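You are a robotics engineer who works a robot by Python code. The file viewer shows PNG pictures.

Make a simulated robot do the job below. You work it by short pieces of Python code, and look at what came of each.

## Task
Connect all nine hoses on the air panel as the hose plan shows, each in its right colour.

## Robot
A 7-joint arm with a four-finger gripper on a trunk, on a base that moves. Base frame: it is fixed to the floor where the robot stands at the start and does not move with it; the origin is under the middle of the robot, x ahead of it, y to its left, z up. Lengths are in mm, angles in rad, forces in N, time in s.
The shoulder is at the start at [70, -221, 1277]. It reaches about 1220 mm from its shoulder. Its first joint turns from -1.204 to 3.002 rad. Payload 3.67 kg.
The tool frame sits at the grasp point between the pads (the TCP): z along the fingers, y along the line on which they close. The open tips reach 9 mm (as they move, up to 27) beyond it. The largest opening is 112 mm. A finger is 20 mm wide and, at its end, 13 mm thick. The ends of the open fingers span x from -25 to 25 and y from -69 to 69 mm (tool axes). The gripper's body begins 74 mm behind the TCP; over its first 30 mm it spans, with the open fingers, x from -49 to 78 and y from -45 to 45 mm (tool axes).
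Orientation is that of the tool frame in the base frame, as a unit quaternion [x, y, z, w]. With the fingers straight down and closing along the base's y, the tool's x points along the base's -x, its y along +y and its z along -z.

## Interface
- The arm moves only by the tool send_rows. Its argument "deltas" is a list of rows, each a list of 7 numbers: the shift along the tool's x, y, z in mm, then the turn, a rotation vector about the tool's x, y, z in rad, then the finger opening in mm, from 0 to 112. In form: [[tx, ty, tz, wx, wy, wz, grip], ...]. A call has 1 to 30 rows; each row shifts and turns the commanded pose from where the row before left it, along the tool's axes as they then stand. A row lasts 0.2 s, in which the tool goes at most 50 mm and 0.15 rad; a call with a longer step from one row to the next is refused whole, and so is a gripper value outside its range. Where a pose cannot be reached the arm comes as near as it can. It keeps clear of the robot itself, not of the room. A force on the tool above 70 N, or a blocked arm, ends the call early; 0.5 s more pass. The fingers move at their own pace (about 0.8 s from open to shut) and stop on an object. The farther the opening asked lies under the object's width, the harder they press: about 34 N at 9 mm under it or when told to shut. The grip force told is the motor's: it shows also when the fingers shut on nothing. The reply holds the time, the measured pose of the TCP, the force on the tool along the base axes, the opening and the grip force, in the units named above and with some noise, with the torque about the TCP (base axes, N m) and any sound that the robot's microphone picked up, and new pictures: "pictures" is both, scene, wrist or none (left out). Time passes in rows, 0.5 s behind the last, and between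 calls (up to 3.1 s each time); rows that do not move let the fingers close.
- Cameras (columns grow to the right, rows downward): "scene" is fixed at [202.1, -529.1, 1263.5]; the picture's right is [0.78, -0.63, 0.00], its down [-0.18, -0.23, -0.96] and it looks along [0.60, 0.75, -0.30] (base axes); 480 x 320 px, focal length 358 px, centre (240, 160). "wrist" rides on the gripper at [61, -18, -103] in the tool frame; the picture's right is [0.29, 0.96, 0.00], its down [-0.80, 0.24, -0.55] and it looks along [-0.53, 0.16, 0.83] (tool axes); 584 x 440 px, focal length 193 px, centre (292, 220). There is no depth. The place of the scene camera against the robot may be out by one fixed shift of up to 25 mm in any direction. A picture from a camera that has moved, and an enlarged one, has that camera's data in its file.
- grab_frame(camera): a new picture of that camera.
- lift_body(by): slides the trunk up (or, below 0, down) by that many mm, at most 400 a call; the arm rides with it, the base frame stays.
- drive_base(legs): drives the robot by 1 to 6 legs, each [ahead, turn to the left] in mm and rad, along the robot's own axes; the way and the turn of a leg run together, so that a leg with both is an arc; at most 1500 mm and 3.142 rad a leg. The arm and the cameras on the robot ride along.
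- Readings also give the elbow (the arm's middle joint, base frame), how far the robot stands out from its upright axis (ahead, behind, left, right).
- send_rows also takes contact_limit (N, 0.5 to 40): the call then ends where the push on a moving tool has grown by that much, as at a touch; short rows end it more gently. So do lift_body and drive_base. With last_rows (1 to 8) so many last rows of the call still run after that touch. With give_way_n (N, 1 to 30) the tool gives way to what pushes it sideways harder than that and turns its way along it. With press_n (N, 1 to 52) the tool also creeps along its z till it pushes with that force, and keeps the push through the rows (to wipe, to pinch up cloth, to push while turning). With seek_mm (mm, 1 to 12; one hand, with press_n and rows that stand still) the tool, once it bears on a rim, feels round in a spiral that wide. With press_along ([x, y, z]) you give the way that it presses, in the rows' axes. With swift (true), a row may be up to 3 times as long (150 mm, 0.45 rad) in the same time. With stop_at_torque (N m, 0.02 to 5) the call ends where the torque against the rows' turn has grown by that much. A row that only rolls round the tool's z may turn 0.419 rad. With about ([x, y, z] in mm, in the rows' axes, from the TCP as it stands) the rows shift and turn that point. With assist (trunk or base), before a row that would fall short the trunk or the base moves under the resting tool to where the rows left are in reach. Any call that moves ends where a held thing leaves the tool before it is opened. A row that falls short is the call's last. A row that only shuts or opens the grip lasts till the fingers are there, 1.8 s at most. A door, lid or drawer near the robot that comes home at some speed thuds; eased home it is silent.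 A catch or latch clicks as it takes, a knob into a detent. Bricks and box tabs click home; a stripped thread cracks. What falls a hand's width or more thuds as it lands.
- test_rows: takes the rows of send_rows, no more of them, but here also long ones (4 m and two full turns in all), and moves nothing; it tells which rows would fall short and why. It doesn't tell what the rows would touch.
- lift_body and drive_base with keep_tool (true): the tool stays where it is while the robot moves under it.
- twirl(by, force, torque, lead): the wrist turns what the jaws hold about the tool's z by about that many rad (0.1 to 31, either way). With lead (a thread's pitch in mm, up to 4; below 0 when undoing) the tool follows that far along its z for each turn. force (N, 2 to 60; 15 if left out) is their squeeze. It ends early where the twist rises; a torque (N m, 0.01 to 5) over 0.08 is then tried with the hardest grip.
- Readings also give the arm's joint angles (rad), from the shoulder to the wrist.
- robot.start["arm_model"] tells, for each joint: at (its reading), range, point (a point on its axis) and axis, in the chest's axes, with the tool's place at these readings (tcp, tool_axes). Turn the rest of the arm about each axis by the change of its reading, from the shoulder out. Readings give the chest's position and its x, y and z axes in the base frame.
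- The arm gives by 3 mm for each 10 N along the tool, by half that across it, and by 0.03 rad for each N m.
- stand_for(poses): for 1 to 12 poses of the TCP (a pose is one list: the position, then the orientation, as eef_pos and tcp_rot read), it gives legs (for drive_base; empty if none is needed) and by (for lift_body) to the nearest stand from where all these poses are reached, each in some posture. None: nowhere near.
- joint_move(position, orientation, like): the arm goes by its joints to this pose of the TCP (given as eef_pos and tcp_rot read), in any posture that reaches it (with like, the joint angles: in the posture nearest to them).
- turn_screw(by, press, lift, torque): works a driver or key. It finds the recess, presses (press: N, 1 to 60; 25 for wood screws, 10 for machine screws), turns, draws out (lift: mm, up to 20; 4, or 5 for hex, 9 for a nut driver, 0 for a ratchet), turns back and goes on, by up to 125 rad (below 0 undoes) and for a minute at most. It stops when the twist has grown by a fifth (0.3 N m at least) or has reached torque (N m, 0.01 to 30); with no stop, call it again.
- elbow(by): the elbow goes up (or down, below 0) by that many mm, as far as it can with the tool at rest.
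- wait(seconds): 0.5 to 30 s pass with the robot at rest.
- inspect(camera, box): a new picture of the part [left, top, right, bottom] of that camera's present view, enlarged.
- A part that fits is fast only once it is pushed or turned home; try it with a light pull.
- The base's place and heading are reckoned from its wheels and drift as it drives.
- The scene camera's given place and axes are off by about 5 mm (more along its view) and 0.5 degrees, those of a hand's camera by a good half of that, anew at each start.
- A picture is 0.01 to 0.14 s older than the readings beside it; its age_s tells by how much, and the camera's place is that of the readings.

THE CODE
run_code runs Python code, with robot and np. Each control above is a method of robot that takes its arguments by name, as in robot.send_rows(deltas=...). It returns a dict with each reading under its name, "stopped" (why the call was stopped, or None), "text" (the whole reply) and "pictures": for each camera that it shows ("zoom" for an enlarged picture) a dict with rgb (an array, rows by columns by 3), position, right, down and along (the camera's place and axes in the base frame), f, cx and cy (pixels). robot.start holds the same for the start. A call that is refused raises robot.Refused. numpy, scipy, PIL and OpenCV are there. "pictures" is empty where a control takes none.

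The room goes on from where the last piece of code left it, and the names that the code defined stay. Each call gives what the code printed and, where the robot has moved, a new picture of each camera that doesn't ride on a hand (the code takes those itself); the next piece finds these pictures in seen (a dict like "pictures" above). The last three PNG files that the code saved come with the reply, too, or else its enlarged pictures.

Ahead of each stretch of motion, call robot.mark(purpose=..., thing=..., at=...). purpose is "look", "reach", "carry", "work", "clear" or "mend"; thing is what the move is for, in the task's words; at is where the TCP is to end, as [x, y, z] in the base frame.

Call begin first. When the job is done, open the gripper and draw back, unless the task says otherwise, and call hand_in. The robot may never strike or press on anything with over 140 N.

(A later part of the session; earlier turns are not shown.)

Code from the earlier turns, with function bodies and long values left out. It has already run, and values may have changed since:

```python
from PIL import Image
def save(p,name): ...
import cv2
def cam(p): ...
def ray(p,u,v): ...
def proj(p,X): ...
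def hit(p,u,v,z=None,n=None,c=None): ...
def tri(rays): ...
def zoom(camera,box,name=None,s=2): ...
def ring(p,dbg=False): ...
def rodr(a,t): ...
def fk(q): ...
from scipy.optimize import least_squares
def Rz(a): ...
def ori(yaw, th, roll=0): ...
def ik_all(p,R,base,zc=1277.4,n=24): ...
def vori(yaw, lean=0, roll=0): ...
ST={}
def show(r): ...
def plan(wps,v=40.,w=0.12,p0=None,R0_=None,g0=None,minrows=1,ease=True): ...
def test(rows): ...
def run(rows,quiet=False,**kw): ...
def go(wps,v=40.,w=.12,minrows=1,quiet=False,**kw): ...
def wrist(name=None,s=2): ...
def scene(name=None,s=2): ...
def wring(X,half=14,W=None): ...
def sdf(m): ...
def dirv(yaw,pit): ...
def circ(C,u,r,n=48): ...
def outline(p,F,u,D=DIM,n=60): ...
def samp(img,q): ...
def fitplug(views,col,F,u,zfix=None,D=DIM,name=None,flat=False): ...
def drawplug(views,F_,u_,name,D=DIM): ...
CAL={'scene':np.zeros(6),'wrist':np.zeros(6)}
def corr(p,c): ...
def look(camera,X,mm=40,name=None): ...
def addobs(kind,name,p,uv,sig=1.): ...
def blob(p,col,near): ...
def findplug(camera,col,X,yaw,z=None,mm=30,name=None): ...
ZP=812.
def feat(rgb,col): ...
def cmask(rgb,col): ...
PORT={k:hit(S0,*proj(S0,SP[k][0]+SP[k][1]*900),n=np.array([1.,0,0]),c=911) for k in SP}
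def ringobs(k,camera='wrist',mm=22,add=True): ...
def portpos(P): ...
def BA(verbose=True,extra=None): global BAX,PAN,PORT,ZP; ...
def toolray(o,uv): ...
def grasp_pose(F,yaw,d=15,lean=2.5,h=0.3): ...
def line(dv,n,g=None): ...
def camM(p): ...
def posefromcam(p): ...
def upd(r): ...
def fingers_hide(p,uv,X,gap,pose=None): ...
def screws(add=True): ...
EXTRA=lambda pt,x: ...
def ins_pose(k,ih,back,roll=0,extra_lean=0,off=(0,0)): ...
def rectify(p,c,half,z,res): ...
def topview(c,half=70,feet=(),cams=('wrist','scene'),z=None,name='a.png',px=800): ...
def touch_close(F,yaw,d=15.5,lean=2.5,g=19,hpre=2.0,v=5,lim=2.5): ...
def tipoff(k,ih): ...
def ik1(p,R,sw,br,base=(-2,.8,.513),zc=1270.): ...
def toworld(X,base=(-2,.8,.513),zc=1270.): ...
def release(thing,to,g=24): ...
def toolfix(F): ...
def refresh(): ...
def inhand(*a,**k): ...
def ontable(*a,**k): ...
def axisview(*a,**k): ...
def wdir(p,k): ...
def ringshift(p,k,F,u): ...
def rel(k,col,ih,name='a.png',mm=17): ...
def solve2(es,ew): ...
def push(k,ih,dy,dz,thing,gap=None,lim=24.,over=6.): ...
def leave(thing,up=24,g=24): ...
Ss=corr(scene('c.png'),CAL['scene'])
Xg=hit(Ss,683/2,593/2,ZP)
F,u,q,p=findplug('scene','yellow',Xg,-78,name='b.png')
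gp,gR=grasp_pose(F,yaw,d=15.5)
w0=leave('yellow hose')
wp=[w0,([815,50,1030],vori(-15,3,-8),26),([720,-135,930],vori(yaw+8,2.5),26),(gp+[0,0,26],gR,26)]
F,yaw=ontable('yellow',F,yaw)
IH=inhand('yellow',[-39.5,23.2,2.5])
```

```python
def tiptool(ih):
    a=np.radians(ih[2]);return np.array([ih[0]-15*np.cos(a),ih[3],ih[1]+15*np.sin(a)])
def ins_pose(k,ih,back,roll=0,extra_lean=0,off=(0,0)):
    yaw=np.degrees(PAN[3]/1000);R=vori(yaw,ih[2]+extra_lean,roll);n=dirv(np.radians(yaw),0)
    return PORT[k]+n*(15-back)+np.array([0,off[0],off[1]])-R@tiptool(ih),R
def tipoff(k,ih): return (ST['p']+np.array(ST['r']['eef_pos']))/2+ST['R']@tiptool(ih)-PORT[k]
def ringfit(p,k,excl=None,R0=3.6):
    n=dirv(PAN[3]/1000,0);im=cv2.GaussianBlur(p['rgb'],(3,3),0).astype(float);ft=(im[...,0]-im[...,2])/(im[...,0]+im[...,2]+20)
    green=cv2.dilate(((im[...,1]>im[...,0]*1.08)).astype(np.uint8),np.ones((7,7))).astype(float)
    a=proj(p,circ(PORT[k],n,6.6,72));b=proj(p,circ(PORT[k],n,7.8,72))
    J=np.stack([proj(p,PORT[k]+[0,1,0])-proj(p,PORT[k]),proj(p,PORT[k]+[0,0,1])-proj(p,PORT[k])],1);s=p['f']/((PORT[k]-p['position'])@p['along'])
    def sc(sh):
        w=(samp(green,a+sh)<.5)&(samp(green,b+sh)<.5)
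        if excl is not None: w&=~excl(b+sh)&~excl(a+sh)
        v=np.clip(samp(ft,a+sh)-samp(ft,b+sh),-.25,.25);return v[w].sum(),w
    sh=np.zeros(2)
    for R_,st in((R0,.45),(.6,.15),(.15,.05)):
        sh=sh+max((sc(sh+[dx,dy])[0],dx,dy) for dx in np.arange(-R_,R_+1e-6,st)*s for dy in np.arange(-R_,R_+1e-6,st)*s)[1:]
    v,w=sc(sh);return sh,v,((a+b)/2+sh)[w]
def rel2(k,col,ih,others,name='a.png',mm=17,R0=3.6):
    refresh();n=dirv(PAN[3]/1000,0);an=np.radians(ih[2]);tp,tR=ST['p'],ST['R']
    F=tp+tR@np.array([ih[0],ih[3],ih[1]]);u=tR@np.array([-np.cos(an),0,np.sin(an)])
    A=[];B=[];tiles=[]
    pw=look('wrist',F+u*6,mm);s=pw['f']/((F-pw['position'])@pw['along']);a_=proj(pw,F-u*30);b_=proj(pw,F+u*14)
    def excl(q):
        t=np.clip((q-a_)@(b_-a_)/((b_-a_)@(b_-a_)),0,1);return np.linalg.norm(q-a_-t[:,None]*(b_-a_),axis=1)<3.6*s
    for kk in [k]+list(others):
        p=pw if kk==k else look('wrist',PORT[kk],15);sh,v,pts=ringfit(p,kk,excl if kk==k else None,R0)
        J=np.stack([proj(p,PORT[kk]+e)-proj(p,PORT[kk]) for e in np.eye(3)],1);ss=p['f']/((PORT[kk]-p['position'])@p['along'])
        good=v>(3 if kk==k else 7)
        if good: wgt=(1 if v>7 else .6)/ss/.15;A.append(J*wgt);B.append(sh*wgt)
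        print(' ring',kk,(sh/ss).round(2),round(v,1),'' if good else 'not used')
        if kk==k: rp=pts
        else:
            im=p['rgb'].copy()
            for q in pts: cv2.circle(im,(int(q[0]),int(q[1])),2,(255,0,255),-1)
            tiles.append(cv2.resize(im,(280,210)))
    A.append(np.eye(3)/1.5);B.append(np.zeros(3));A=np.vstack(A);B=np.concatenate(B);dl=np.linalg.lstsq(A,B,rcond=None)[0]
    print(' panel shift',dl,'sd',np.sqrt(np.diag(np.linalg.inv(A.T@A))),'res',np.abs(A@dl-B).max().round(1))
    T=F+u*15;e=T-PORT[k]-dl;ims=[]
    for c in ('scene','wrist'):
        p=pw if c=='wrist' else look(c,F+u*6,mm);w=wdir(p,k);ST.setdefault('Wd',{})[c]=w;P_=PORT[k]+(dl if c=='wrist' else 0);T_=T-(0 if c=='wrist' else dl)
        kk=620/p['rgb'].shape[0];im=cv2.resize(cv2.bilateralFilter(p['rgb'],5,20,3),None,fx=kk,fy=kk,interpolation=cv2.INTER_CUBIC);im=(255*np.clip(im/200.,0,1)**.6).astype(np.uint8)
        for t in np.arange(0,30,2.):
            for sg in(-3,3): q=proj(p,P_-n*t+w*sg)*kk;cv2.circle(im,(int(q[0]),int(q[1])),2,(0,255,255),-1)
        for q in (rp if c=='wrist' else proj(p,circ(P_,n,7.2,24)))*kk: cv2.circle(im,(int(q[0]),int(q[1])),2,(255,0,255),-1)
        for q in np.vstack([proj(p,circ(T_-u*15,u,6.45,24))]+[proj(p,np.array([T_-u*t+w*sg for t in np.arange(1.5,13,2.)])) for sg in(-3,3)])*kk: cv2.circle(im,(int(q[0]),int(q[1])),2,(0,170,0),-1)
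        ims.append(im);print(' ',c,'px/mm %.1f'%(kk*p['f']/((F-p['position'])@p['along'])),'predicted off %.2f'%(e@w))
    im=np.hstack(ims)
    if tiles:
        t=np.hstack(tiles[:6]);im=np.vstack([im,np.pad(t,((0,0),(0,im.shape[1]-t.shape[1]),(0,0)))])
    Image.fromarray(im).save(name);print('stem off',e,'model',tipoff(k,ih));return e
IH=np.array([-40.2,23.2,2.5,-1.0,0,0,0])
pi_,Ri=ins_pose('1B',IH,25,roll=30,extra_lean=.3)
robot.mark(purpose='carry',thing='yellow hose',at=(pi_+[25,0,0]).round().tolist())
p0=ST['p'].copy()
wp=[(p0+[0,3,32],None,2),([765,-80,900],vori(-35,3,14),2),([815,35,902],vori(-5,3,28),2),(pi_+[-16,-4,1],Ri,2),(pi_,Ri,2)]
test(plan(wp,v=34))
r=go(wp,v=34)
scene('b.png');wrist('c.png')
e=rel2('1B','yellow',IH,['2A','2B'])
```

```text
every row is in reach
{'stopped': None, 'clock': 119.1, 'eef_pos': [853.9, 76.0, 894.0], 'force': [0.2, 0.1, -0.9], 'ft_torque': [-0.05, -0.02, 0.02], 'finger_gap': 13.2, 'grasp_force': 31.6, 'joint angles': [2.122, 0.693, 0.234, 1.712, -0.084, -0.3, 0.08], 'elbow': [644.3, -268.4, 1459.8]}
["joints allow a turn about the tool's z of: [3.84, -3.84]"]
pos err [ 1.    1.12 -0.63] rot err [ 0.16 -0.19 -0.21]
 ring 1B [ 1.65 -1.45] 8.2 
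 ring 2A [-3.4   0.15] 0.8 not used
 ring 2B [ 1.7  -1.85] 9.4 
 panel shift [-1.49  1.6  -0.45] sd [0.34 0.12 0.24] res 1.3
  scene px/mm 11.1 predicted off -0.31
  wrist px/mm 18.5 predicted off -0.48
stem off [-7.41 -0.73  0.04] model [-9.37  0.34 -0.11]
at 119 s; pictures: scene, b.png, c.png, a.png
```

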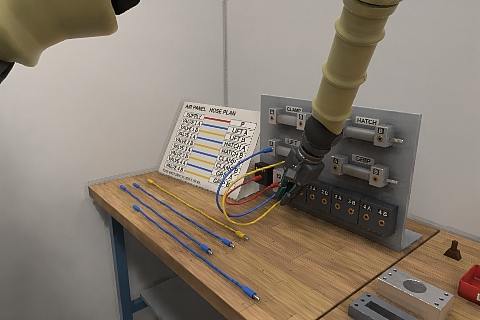

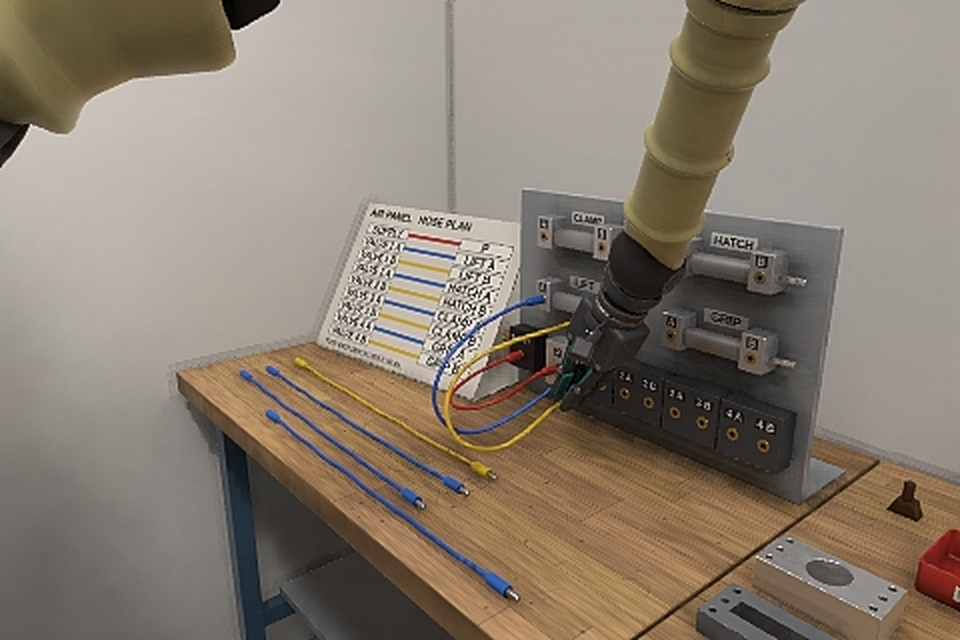

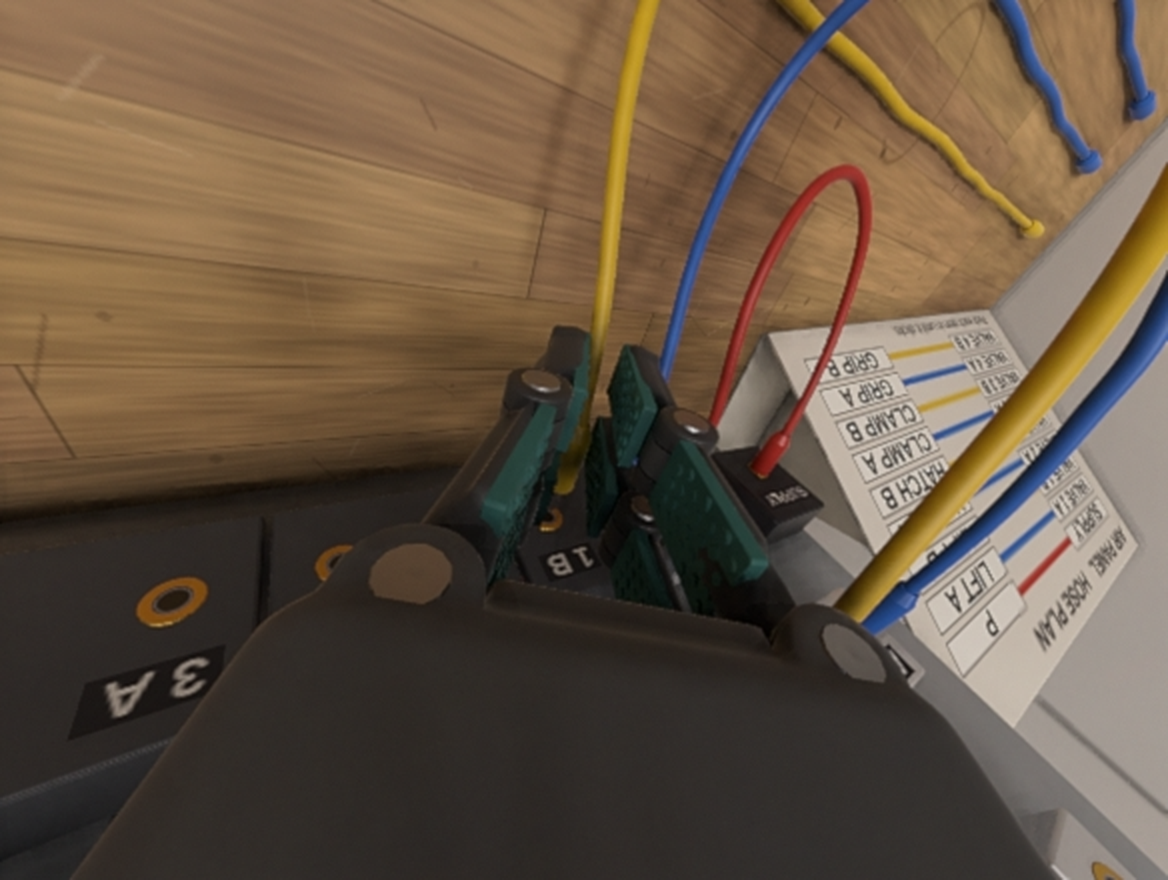

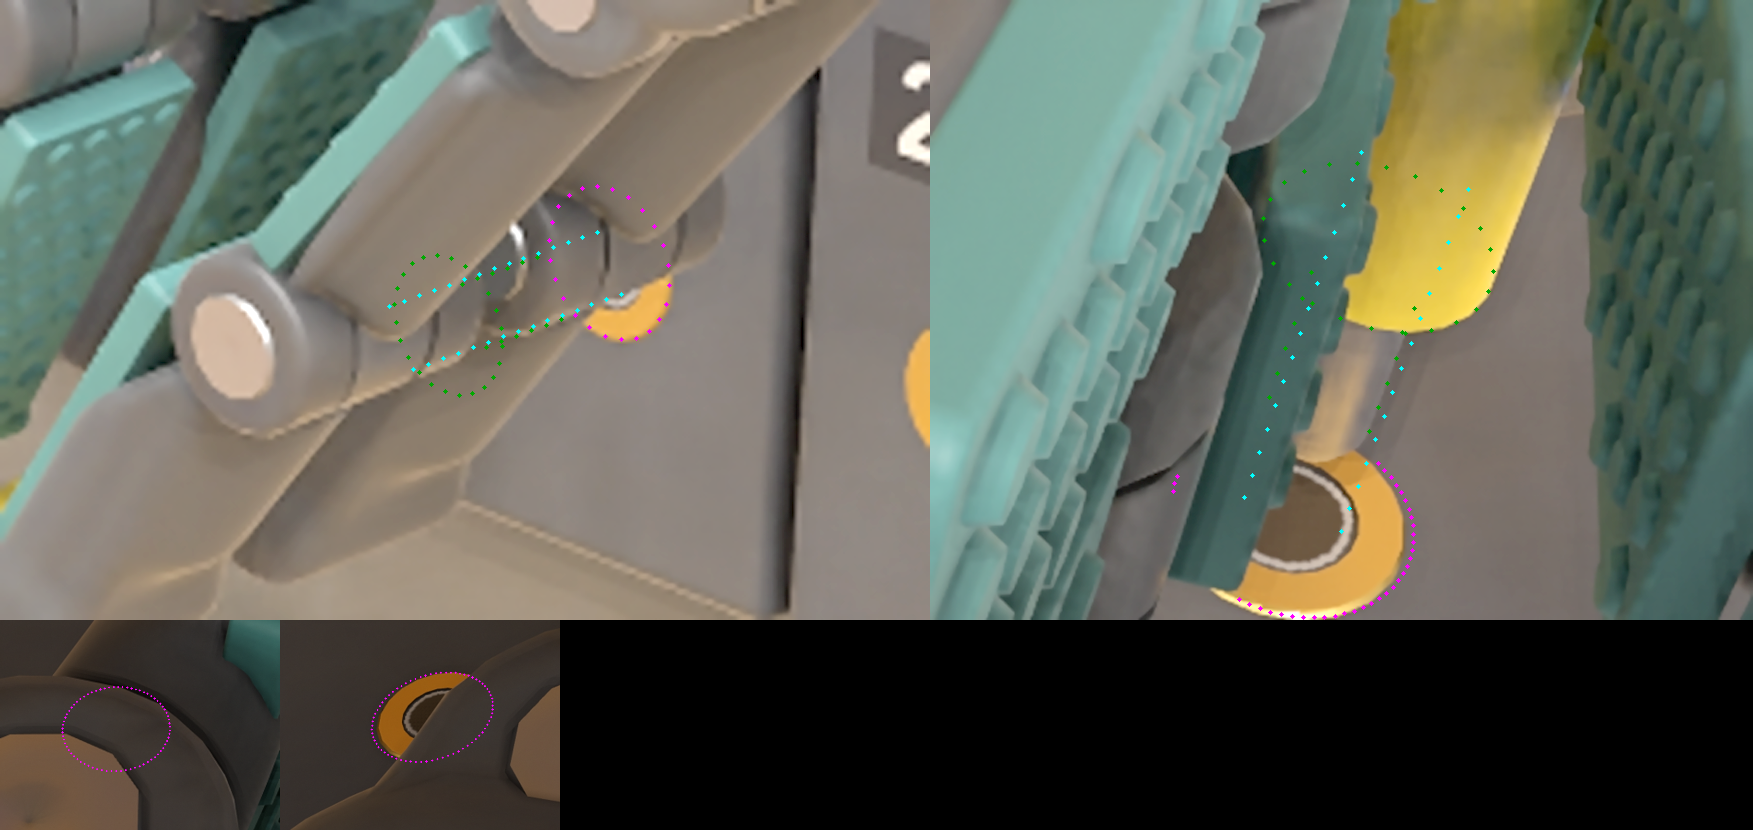

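```python
def ringfit(p,k,excl=None,R0=3.6):
    n=dirv(PAN[3]/1000,0);im=cv2.GaussianBlur(p['rgb'],(5,5),0).astype(float);ft=(im[...,0]-im[...,2])/(im[...,0]+im[...,2]+20)
    green=cv2.dilate(((im[...,1]>im[...,0]*1.08)).astype(np.uint8),np.ones((7,7))).astype(float)
    s=p['f']/((PORT[k]-p['position'])@p['along']);sh=np.zeros(2)
    for R_,st,hw in((R0,.45,.6),(.9,.15,.25),(.2,.05,.15)):
        a=proj(p,circ(PORT[k],n,7.05-hw,72));b=proj(p,circ(PORT[k],n,7.05+hw,72))
        def sc(sh):
            w=(samp(green,a+sh)<.5)&(samp(green,b+sh)<.5)
            if excl is not None: w&=~excl(b+sh)&~excl(a+sh)
            v=np.clip(samp(ft,a+sh)-samp(ft,b+sh),-.1,.6);return v[w].sum(),w&(v>.05)
        sh=sh+max((sc(sh+[dx,dy])[0],dx,dy) for dx in np.arange(-R_,R_+1e-6,st)*s for dy in np.arange(-R_,R_+1e-6,st)*s)[1:]
    v,w=sc(sh);return sh,w.sum()/4.,((a+b)/2+sh)[w]
e=rel2('1B','yellow',IH,['2B','3A'])
```

```text
ring 1B [ 1.35 -1.6 ] 8.2 
 ring 2B [ 2.2  -1.95] 8.8 
 ring 3A [ 3.45 -2.25] 17.0 
 panel shift [-0.05  2.12 -1.61] sd [0.22 0.07 0.16] res 1.4
  scene px/mm 11.1 predicted off 0.41
  wrist px/mm 18.5 predicted off -0.14
stem off [-8.85 -1.26  1.2 ] model [-9.37  0.34 -0.11]
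at 119 s; pictures: a.png
```

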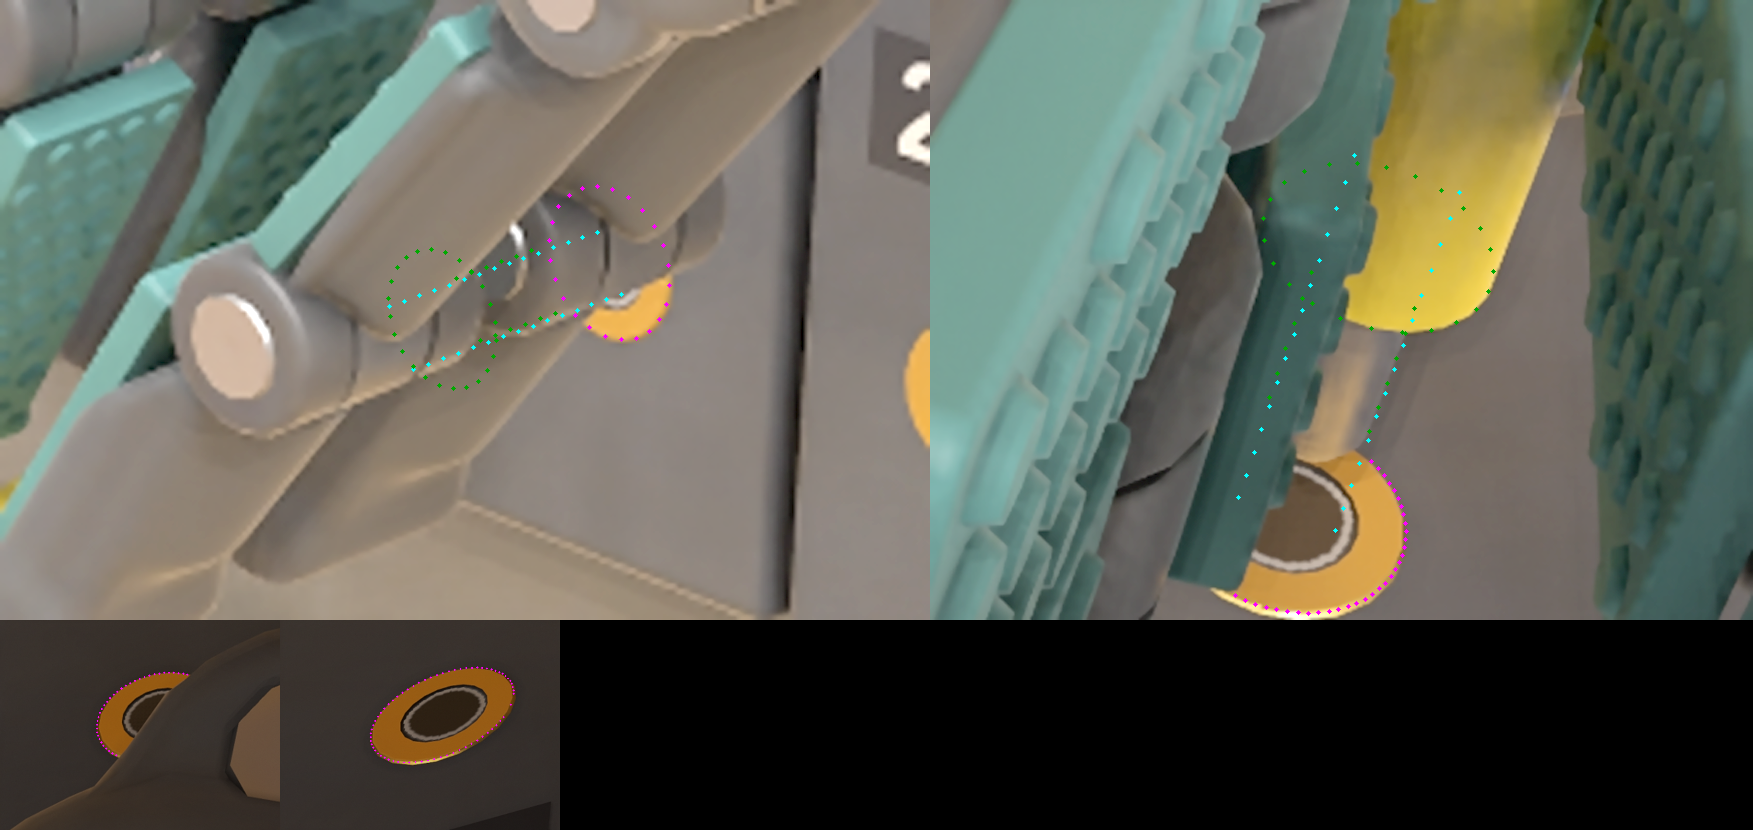

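```python
r=push('1B',IH,0.8,-0.9,'yellow hose',gap=8.9)
look('wrist',PORT['1B']-[10,0,0],22,'a.png');
```

```text
entered [ 4.58  0.4  -0.59] moved [13.96  0.06 -0.48] [-4.5, 0.0, -4.8] None
{'stopped': None, 'clock': 122.3, 'eef_pos': [878.1, 77.2, 892.8], 'force': [-18.6, -2.2, 1.3], 'ft_torque': [-0.01, 0.31, 0.18], 'finger_gap': 12.6, 'grasp_force': 31.7, 'joint angles': [2.087, 0.686, 0.257, 1.628, -0.077, -0.372, 0.073], 'elbow': [650.4, -258.3, 1447.0]}
["joints allow a turn about the tool's z of: [3.84, -3.84]", 'heard: snap']
tip-port [15.03  0.17 -1.25]
at 122 s; pictures: scene, a.png
```

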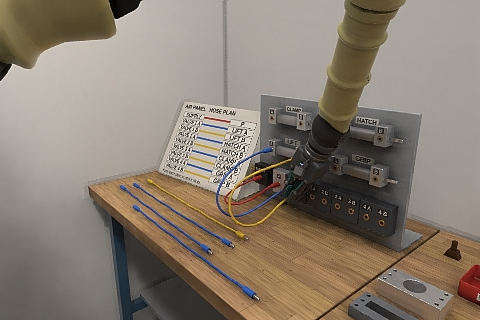

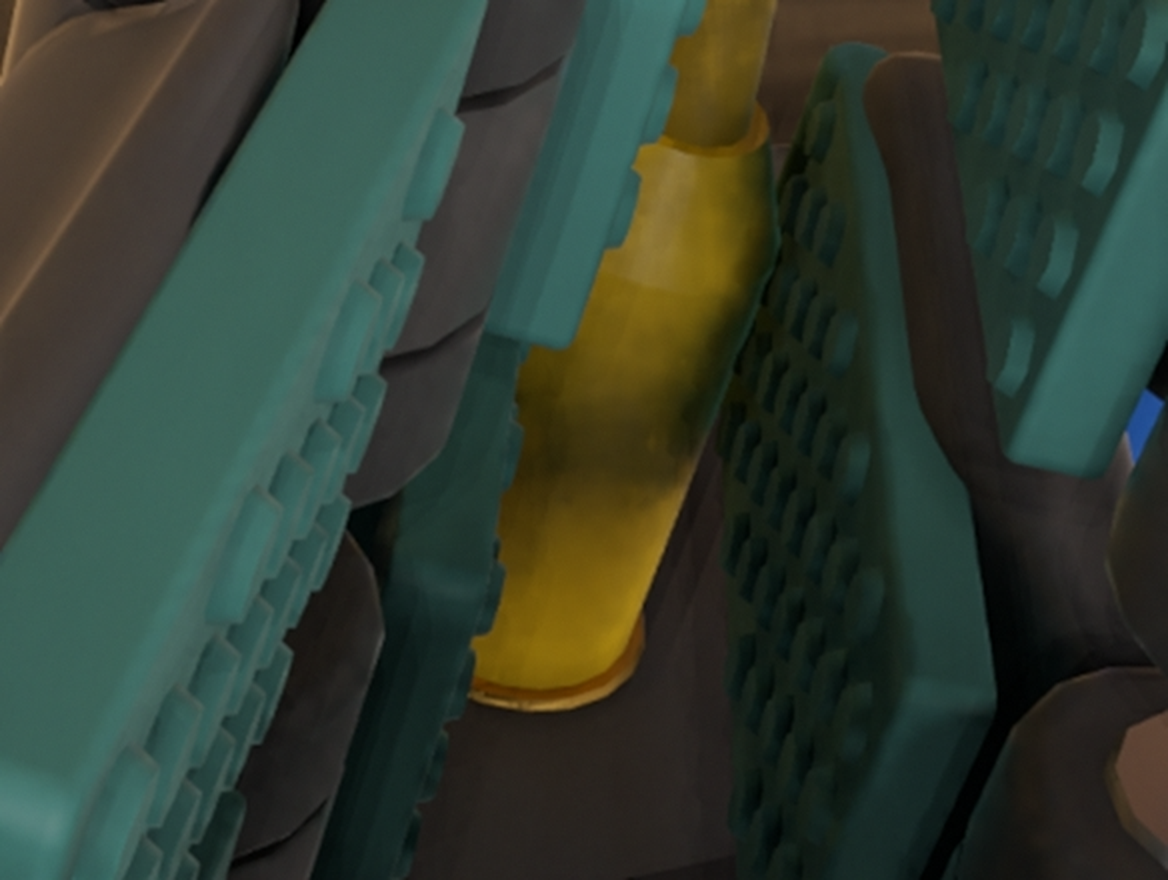

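```python
F,u,q,p=findplug('scene','blue',(650,622),91,name='b.png');yaw=np.degrees(np.arctan2(u[1],u[0]));print(F,yaw,q)
gp,gR=grasp_pose(F,yaw,d=12)
p0=ST['p'].copy();pt=p0-ST['R'][:,2]*24+[-6,0,0]
wp=[(pt,None,26),([835,20,975],vori(3,3,16),26),([790,60,1075],vori(20,3,3),26),([690,330,1060],vori(65,3),26),([652,560,920],vori(yaw-2,2.5),26),(gp+[0,0,26],gR,26)]
rows=plan(wp,g0=24);print(len(rows));test(rows)
```

```text
[653.46 619.56 807.  ] 90.08643957613398 0.4666666666666667
24
every row is in reach
at 122 s; pictures: scene, b.png
```

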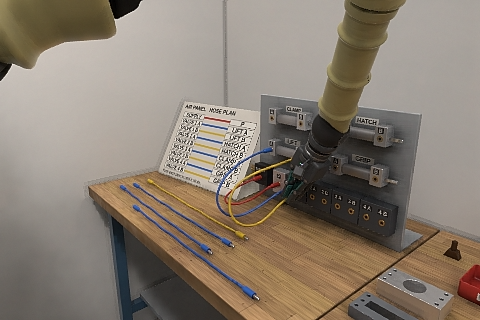

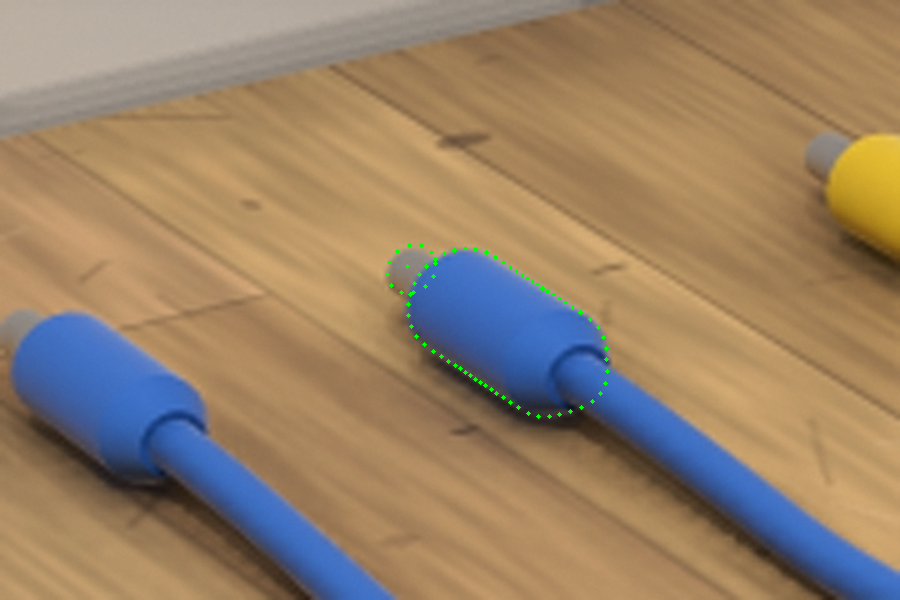

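```python
w0=leave('yellow hose')
robot.mark(purpose='reach',thing='blue hose',at=gp.round().tolist())
r=go(wp,v=42)
wrist('c.png')
F,yaw=ontable('blue',F,yaw)
topview(F[:2]+[0,-30],75,feet=[(*grasp_pose(F,yaw,d=12),20)])
```

```text
{'stopped': None, 'clock': 129.0, 'eef_pos': [652.4, 578.3, 856.0], 'force': [0.0, 1.0, 0.6], 'ft_torque': [0.0, 0.02, 0.02], 'finger_gap': 25.8, 'grasp_force': 0.1, 'joint angles': [1.838, -0.283, 0.45, 1.079, -0.485, -0.789, -0.335], 'elbow': [516.2, 215.7, 1377.5]}
["joints allow a turn about the tool's z of: [3.491, -2.967]"]
pos err [-1.15 -0.77  0.59] rot err [ 0.16 -0.22  0.18]
plug [655.11 621.02 807.  ] yaw 90.9 pitch 0.0 q 0.97 [59] tool [-38.08  -2.75  49.19]
at 129 s; pictures: scene, c.png, b.png, a.png
```

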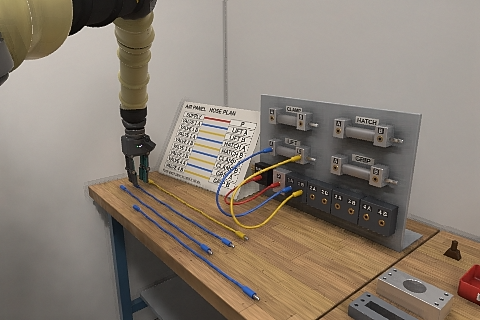

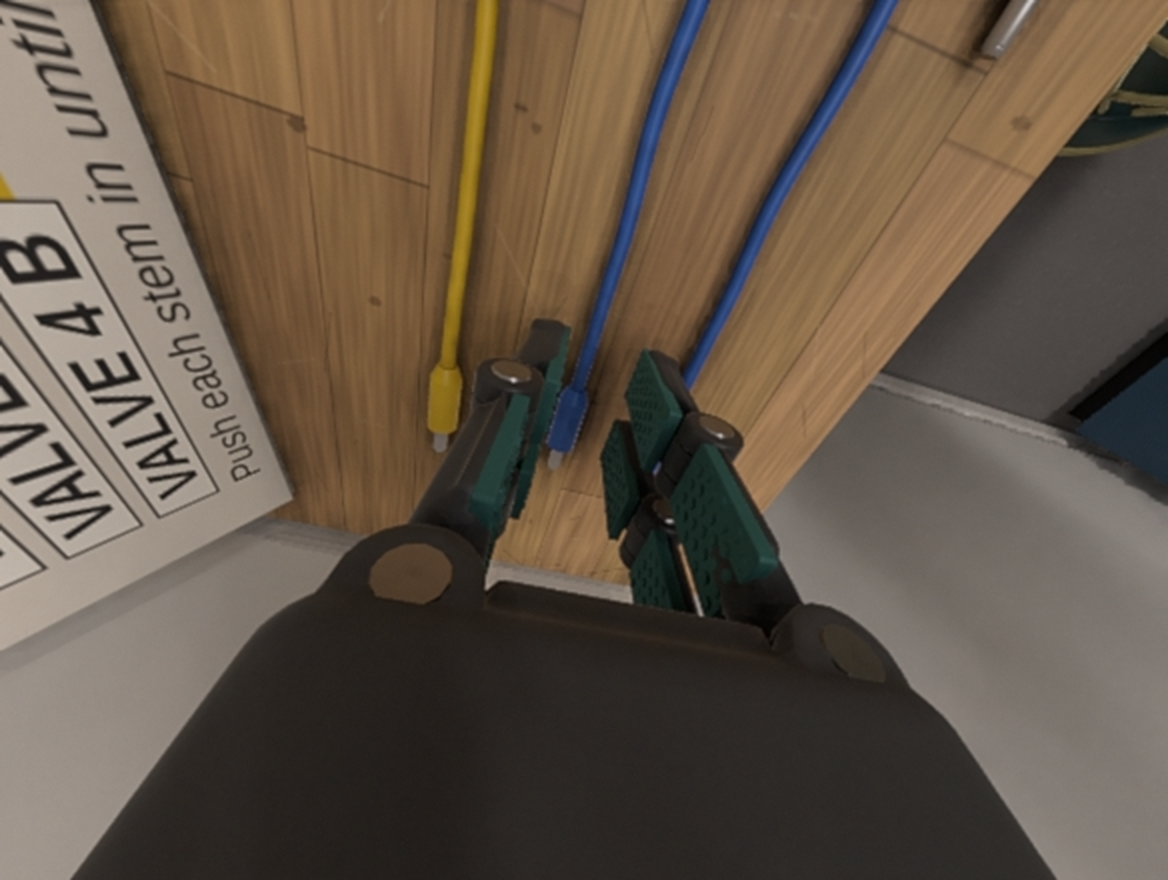

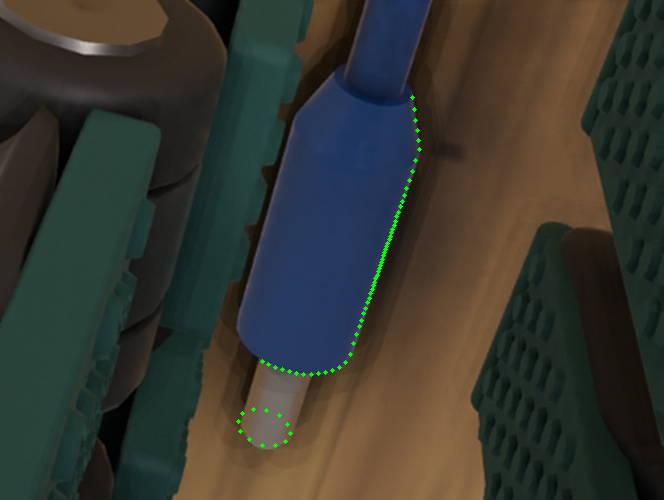

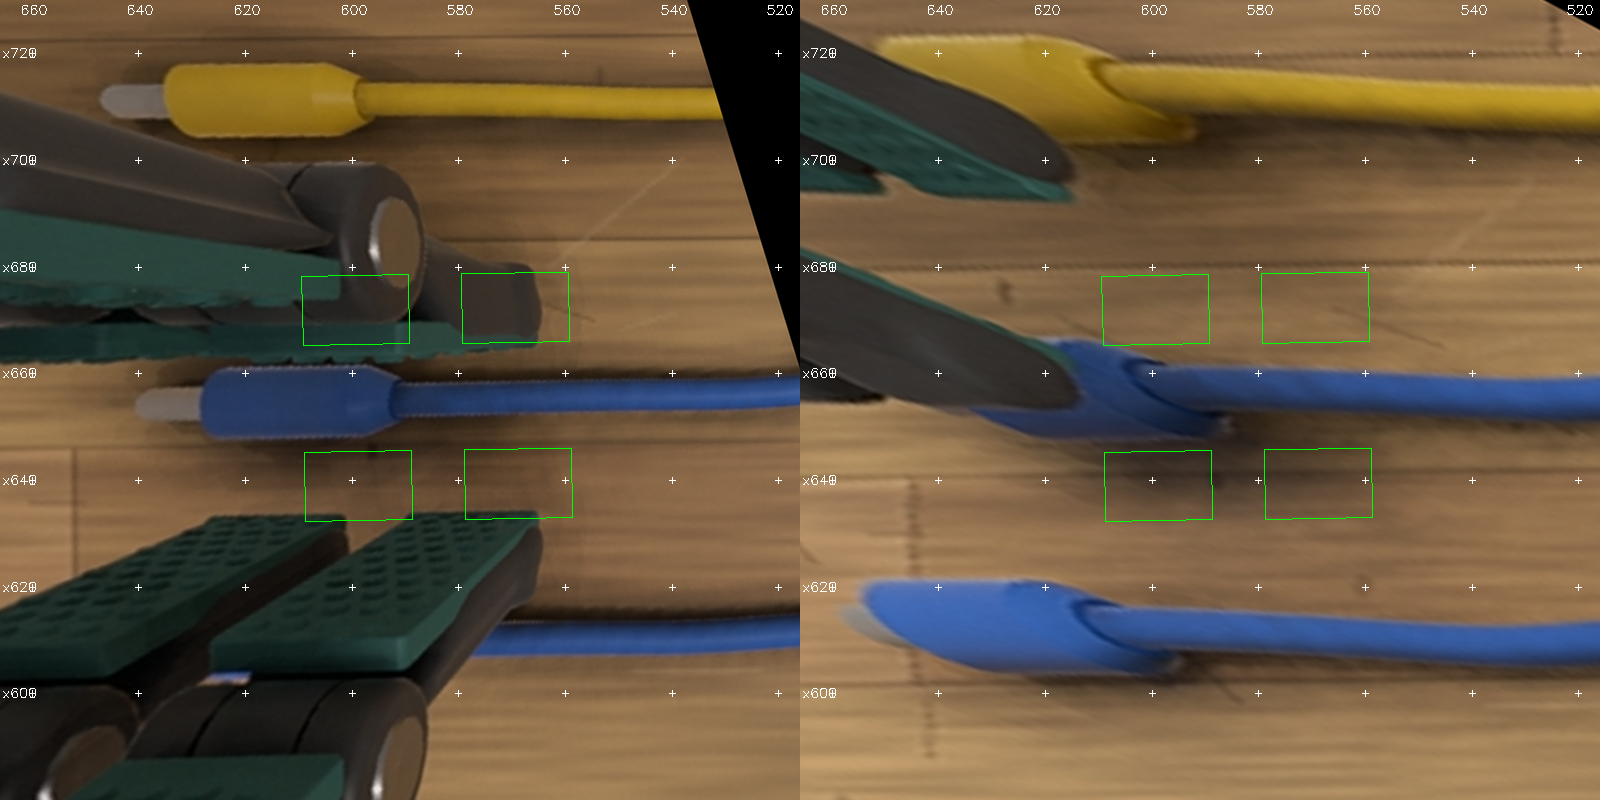

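```python
r=touch_close(toolfix(F),yaw,d=14.,g=20)
ih=inhand('blue',[-39.5,23.2,2.5],cams=('wrist',),name='c.png')
def mkih(ih,z=23.2,pit=2.5): return np.array([ih[0]+(ih[1]-z)*.78,z,pit,min(max(ih[3],-1.6),-.5),0,0,0])
IH=mkih(ih);print(IH)
assert 12<r['finger_gap']<13.6 and -44<IH[0]<-35
pi_,Ri=ins_pose('CA',IH,26,roll=-10,extra_lean=.2)
robot.mark(purpose='carry',thing='blue hose',at=(pi_+[26,0,0]).round().tolist())
p0=ST['p'].copy()
wp=[(p0+[0,-3,32],None,2),([645,470,1010],vori(85,3),2),([655,260,1140],vori(55,3,-3),2),([770,205,1125],vori(12,3,-8),2),(pi_+[-18,0,4],Ri,2),(pi_,Ri,2)]
test(plan(wp,v=36))
r=go(wp,v=36)
scene('b.png')
e=rel2('CA','blue',IH,['CB','LB'][:1])
```

```text
{'stopped': None, 'clock': 132.7, 'eef_pos': [653.8, 580.4, 828.7], 'force': [-0.4, -0.4, 1.0], 'ft_torque': [0.0, 0.02, 0.03], 'finger_gap': 13.1, 'grasp_force': 31.3, 'joint angles': [1.787, -0.291, 0.438, 1.033, -0.49, -0.791, -0.351], 'elbow': [519.1, 223.0, 1349.2]}
["joints allow a turn about the tool's z of: [3.491, -2.793]", 'a touch in row 10; it went on from row 12']
vs plan [-3.29  1.2  -0.85]
in hand x,z,pitch,y,yaw,shift [-27.31  10.88  18.97  -4.16  -5.34   0.     0.  ] q 0.33 [48] world pitch -16.7
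[-36.92  23.2    2.5   -1.6    0.     0.     0.  ]
every row is in reach
{'stopped': None, 'clock': 138.1, 'eef_pos': [856.2, 213.0, 1091.8], 'force': [0.1, -0.3, 0.0], 'ft_torque': [-0.01, -0.02, 0.02], 'finger_gap': 13.1, 'grasp_force': 32.0, 'joint angles': [2.314, -0.11, -0.07, 1.473, -0.068, -0.888, 0.565], 'elbow': [497.0, 83.9, 1600.2]}
["joints allow a turn about the tool's z of: [1.222, -4.189]"]
pos err [1.13 0.07 1.35] rot err [-0.05 -0.33  0.1 ]
 ring CA [ 1.1  -0.15] 7.8 
 ring CB [ 1.  -0.7] 16.2 
 panel shift [-0.94  0.96 -0.14] sd [0.27 0.15 0.24] res 1.6
  scene px/mm 10.8 predicted off 1.53
  wrist px/mm 18.3 predicted off -0.86
stem off [-8.8  -0.92  1.79] model [-9.59 -0.01  1.36]
at 138 s; pictures: scene, c.png, b.png, a.png
```

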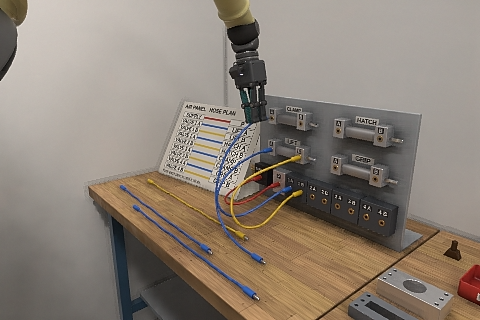

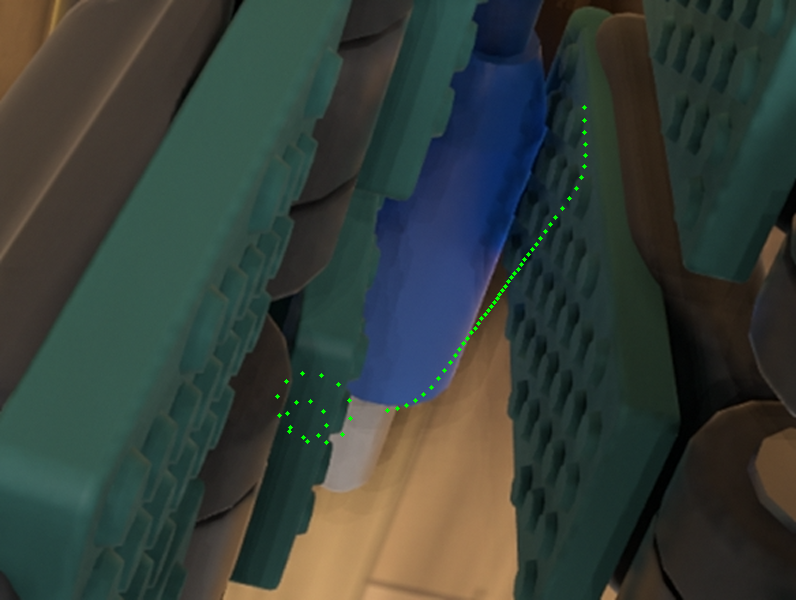

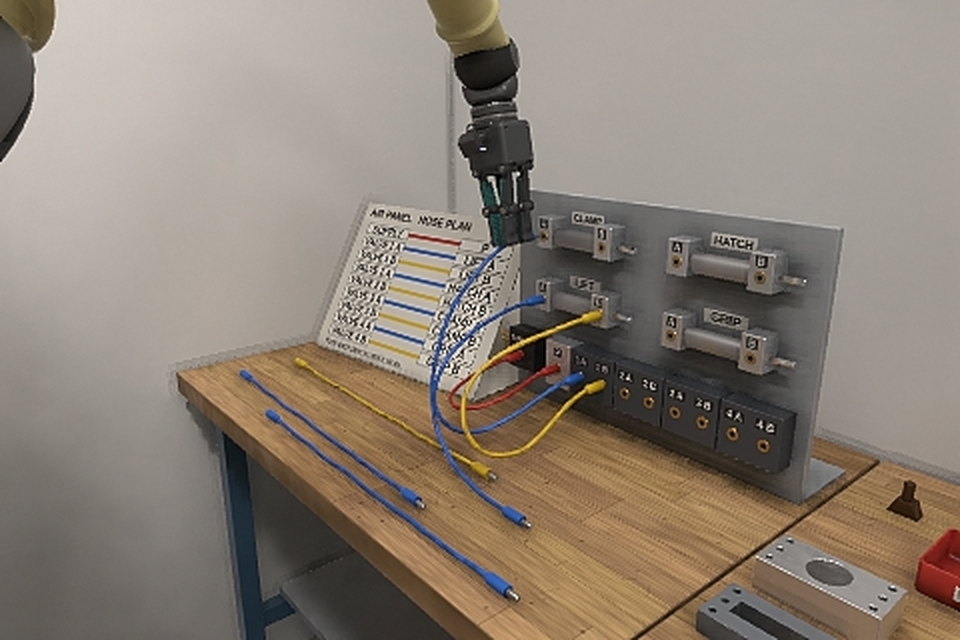

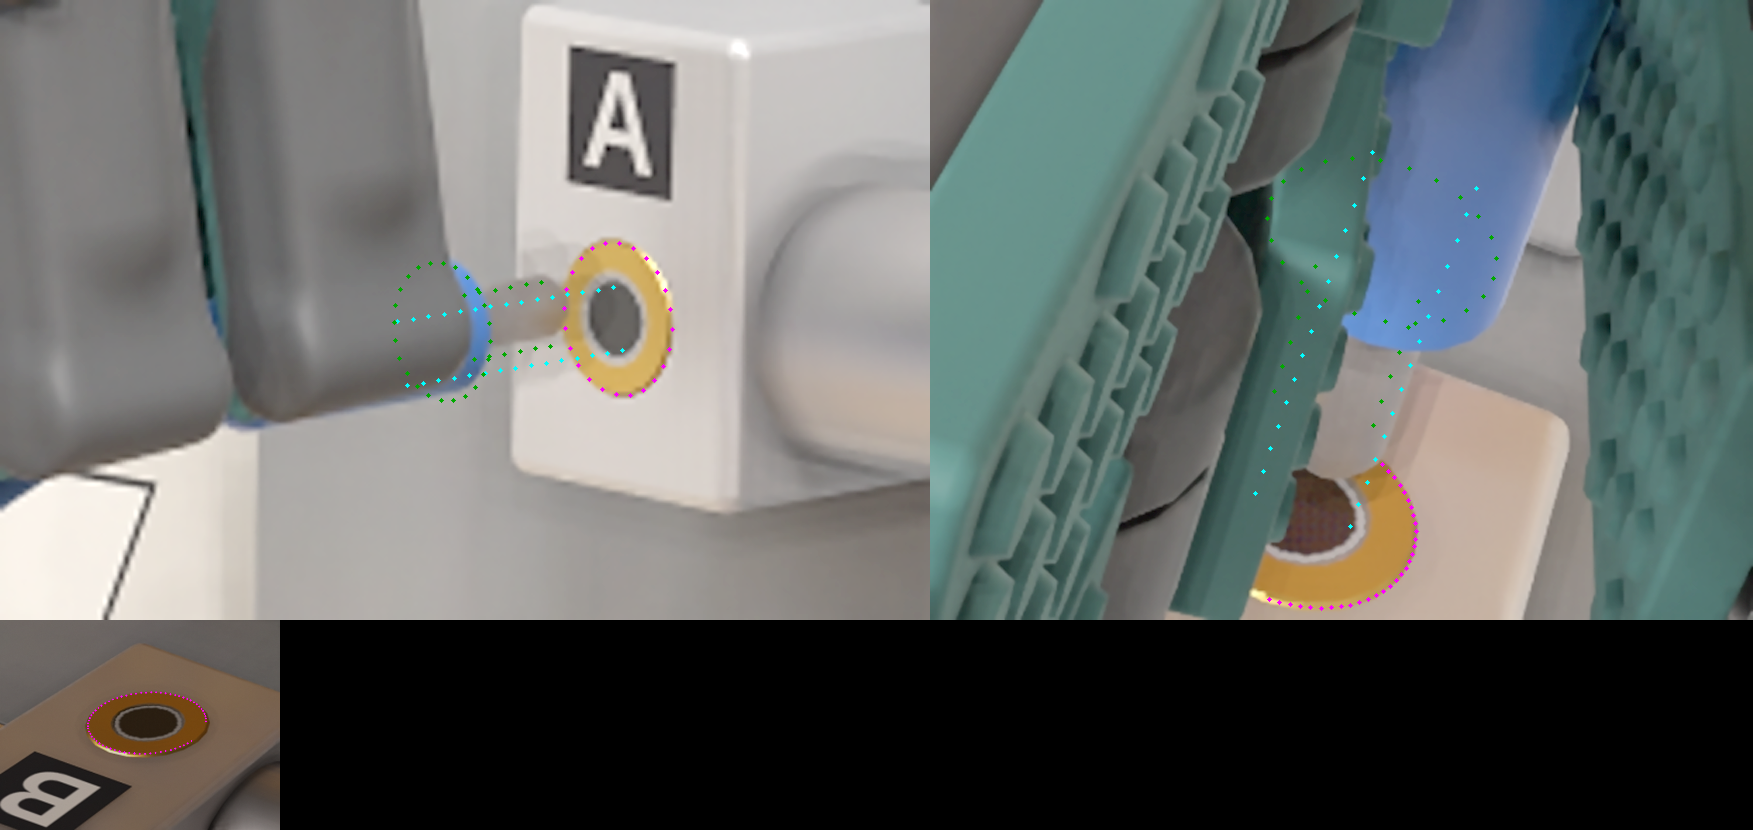

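```python
_cm=cmask
def cmask(rgb,col):
    m=_cm(rgb,col)
    if col=='blue':
        im=cv2.GaussianBlur(rgb,(5,5),0).astype(float);m=m&(im[...,2]>1.22*im[...,1])
        m=cv2.morphologyEx(m.astype(np.uint8),cv2.MORPH_CLOSE,np.ones((7,7)))
    return m
def wristih(col,x0=-40,z=23.2,pit=2.5,name='c.png'):
    refresh();tp,tR=ST['p'],ST['R'];a=np.radians(pit);u=tR@np.array([-np.cos(a),0,np.sin(a)]);x=np.array([x0,-1.])
    Ff=lambda x:tp+tR@np.array([x[0],x[1],z]);p=look('wrist',Ff(x)-u*4,22);S=sdf(cmask(p['rgb'],col));s=p['f']/((Ff(x)-p['position'])@p['along'])
    for sc in(2,.6,.3):
        ol=outline(p,Ff(x),u,n=200);ok=~fingers_hide(p,ol,Ff(x)-u*13,ST['r']['finger_gap'])&(np.linalg.norm(ol-proj(p,Ff(x)),axis=1)<11*s)
        xx=x.copy();x=xx+least_squares(lambda d:samp(S,outline(p,Ff(xx+d-1),u,n=200))[ok]/s,np.ones(2),loss='soft_l1',f_scale=sc,diff_step=.03).x-1
    im=p['rgb'].copy()
    for q in np.vstack([outline(p,Ff(x),u,n=200)[ok],proj(p,circ(Ff(x)+u*13.5,u,3,12))]): cv2.circle(im,(int(q[0]),int(q[1])),1,(0,255,0),-1)
    Image.fromarray(im).save(name);print('in hand',x);return np.array([x[0],z,pit,x[1]+.2,0,0,0])
IH=wristih('blue',-38.5)
d=solve2(2.1,.4);print(d)
r=push('CA',IH,-d[0]-.1,-d[1],'blue hose',gap=7.2)
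look('wrist',PORT['CA']-[10,0,0],22,'a.png');Ss=corr(scene('b.png'),CAL['scene'])
```

```text
in hand [-38.8   -0.76]
[0.44 2.06]
entered [ 4.71  0.36 -0.05] moved [12.43 -0.69 -1.33] [-3.9, 0.4, 0.8] None
{'stopped': None, 'clock': 141.0, 'eef_pos': [879.5, 211.5, 1091.4], 'force': [-21.9, -0.8, -1.4], 'ft_torque': [-0.04, 0.49, -0.14], 'finger_gap': 13.1, 'grasp_force': 31.9, 'joint angles': [2.269, -0.086, -0.077, 1.388, -0.07, -0.944, 0.548], 'elbow': [520.5, 80.1, 1583.3]}
["joints allow a turn about the tool's z of: [1.745, -4.189]", 'heard: snap']
tip-port [15.74 -0.24 -0.43]
at 142 s; pictures: scene, c.png, a.png, b.png
```

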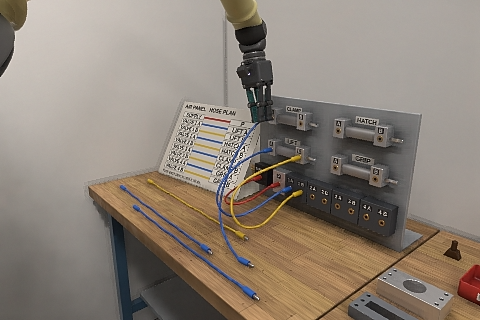

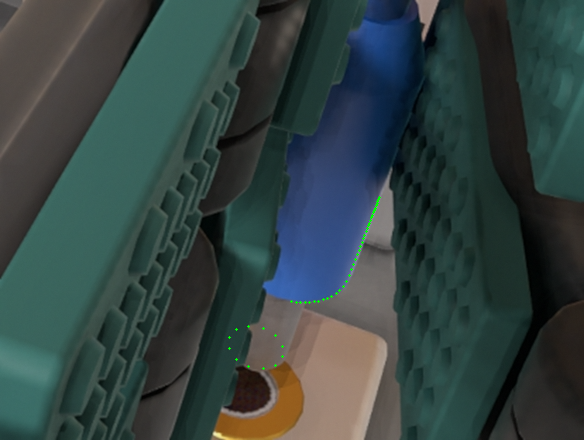

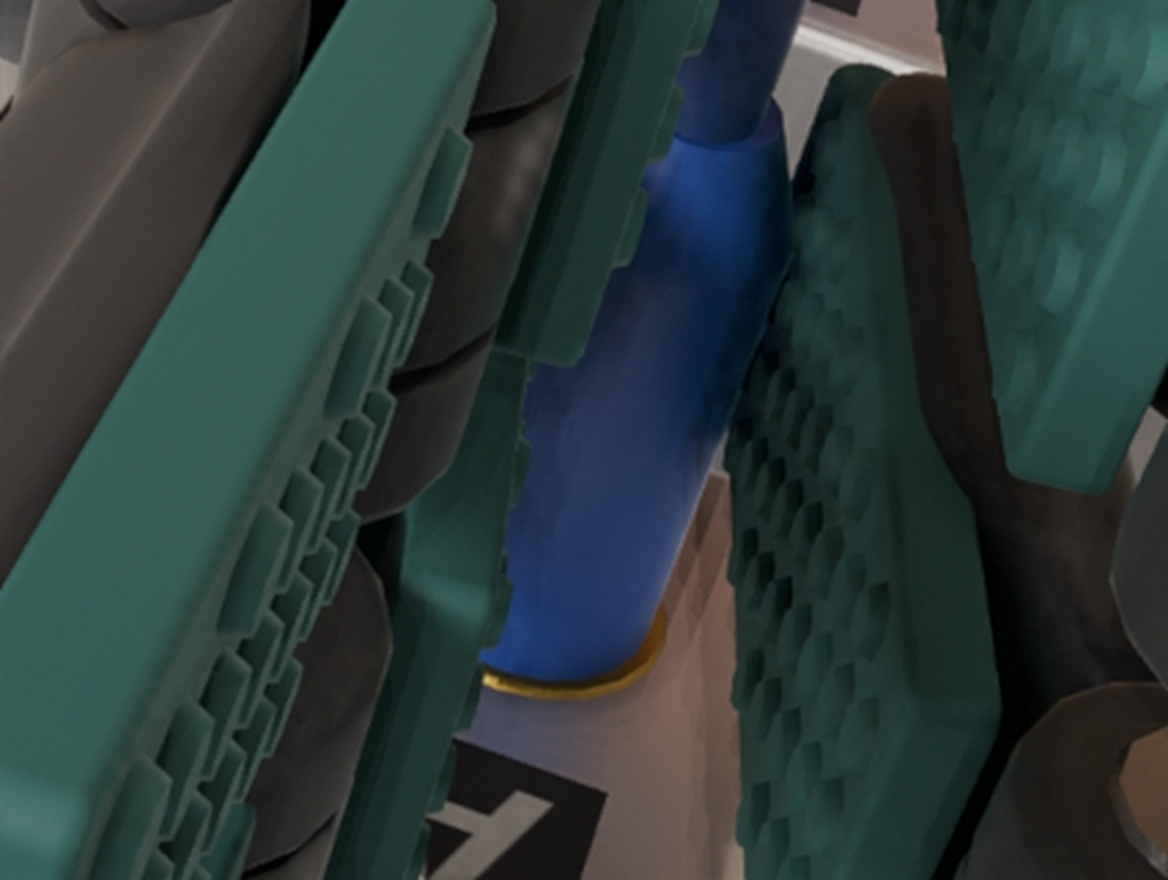

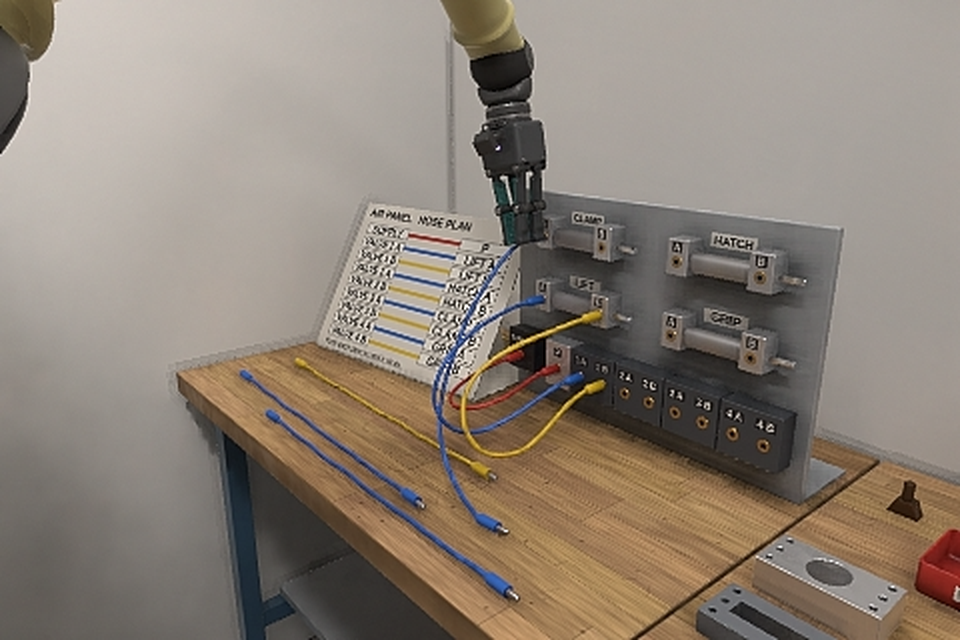

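```python
w0=leave('blue hose')
robot.mark(purpose='reach',thing='blue hose',at=[640,30,828])
r=go([w0,([780,110,1120],vori(-25,3,-3),26),([670,10,1010],vori(-65,3),26)],v=42)
Ss=corr(scene('b.png'),CAL['scene']);wrist('c.png')
F,u,q,p=findplug('scene','blue',hit(Ss,497/2,527/2,ZP),-88,mm=45,name='a.png');yaw=np.degrees(np.arctan2(u[1],u[0]));print(F,yaw,q)
```

```text
{'stopped': None, 'clock': 145.9, 'eef_pos': [667.2, 11.3, 1010.2], 'force': [-0.1, -0.8, -0.2], 'ft_torque': [-0.04, -0.03, 0.02], 'finger_gap': 25.6, 'grasp_force': 0.1, 'joint angles': [2.485, -0.059, -0.222, 2.18, 0.398, -0.349, 1.122], 'elbow': [456.9, 28.8, 1669.9]}
["joints allow a turn about the tool's z of: [1.222, -5.585]"]
pos err [-2.5   0.83 -0.82] rot err [0.08 0.2  0.04]
[638.22 -10.4  807.  ] -83.04425895396054 0.55
at 146 s; pictures: scene, b.png, c.png, a.png
```

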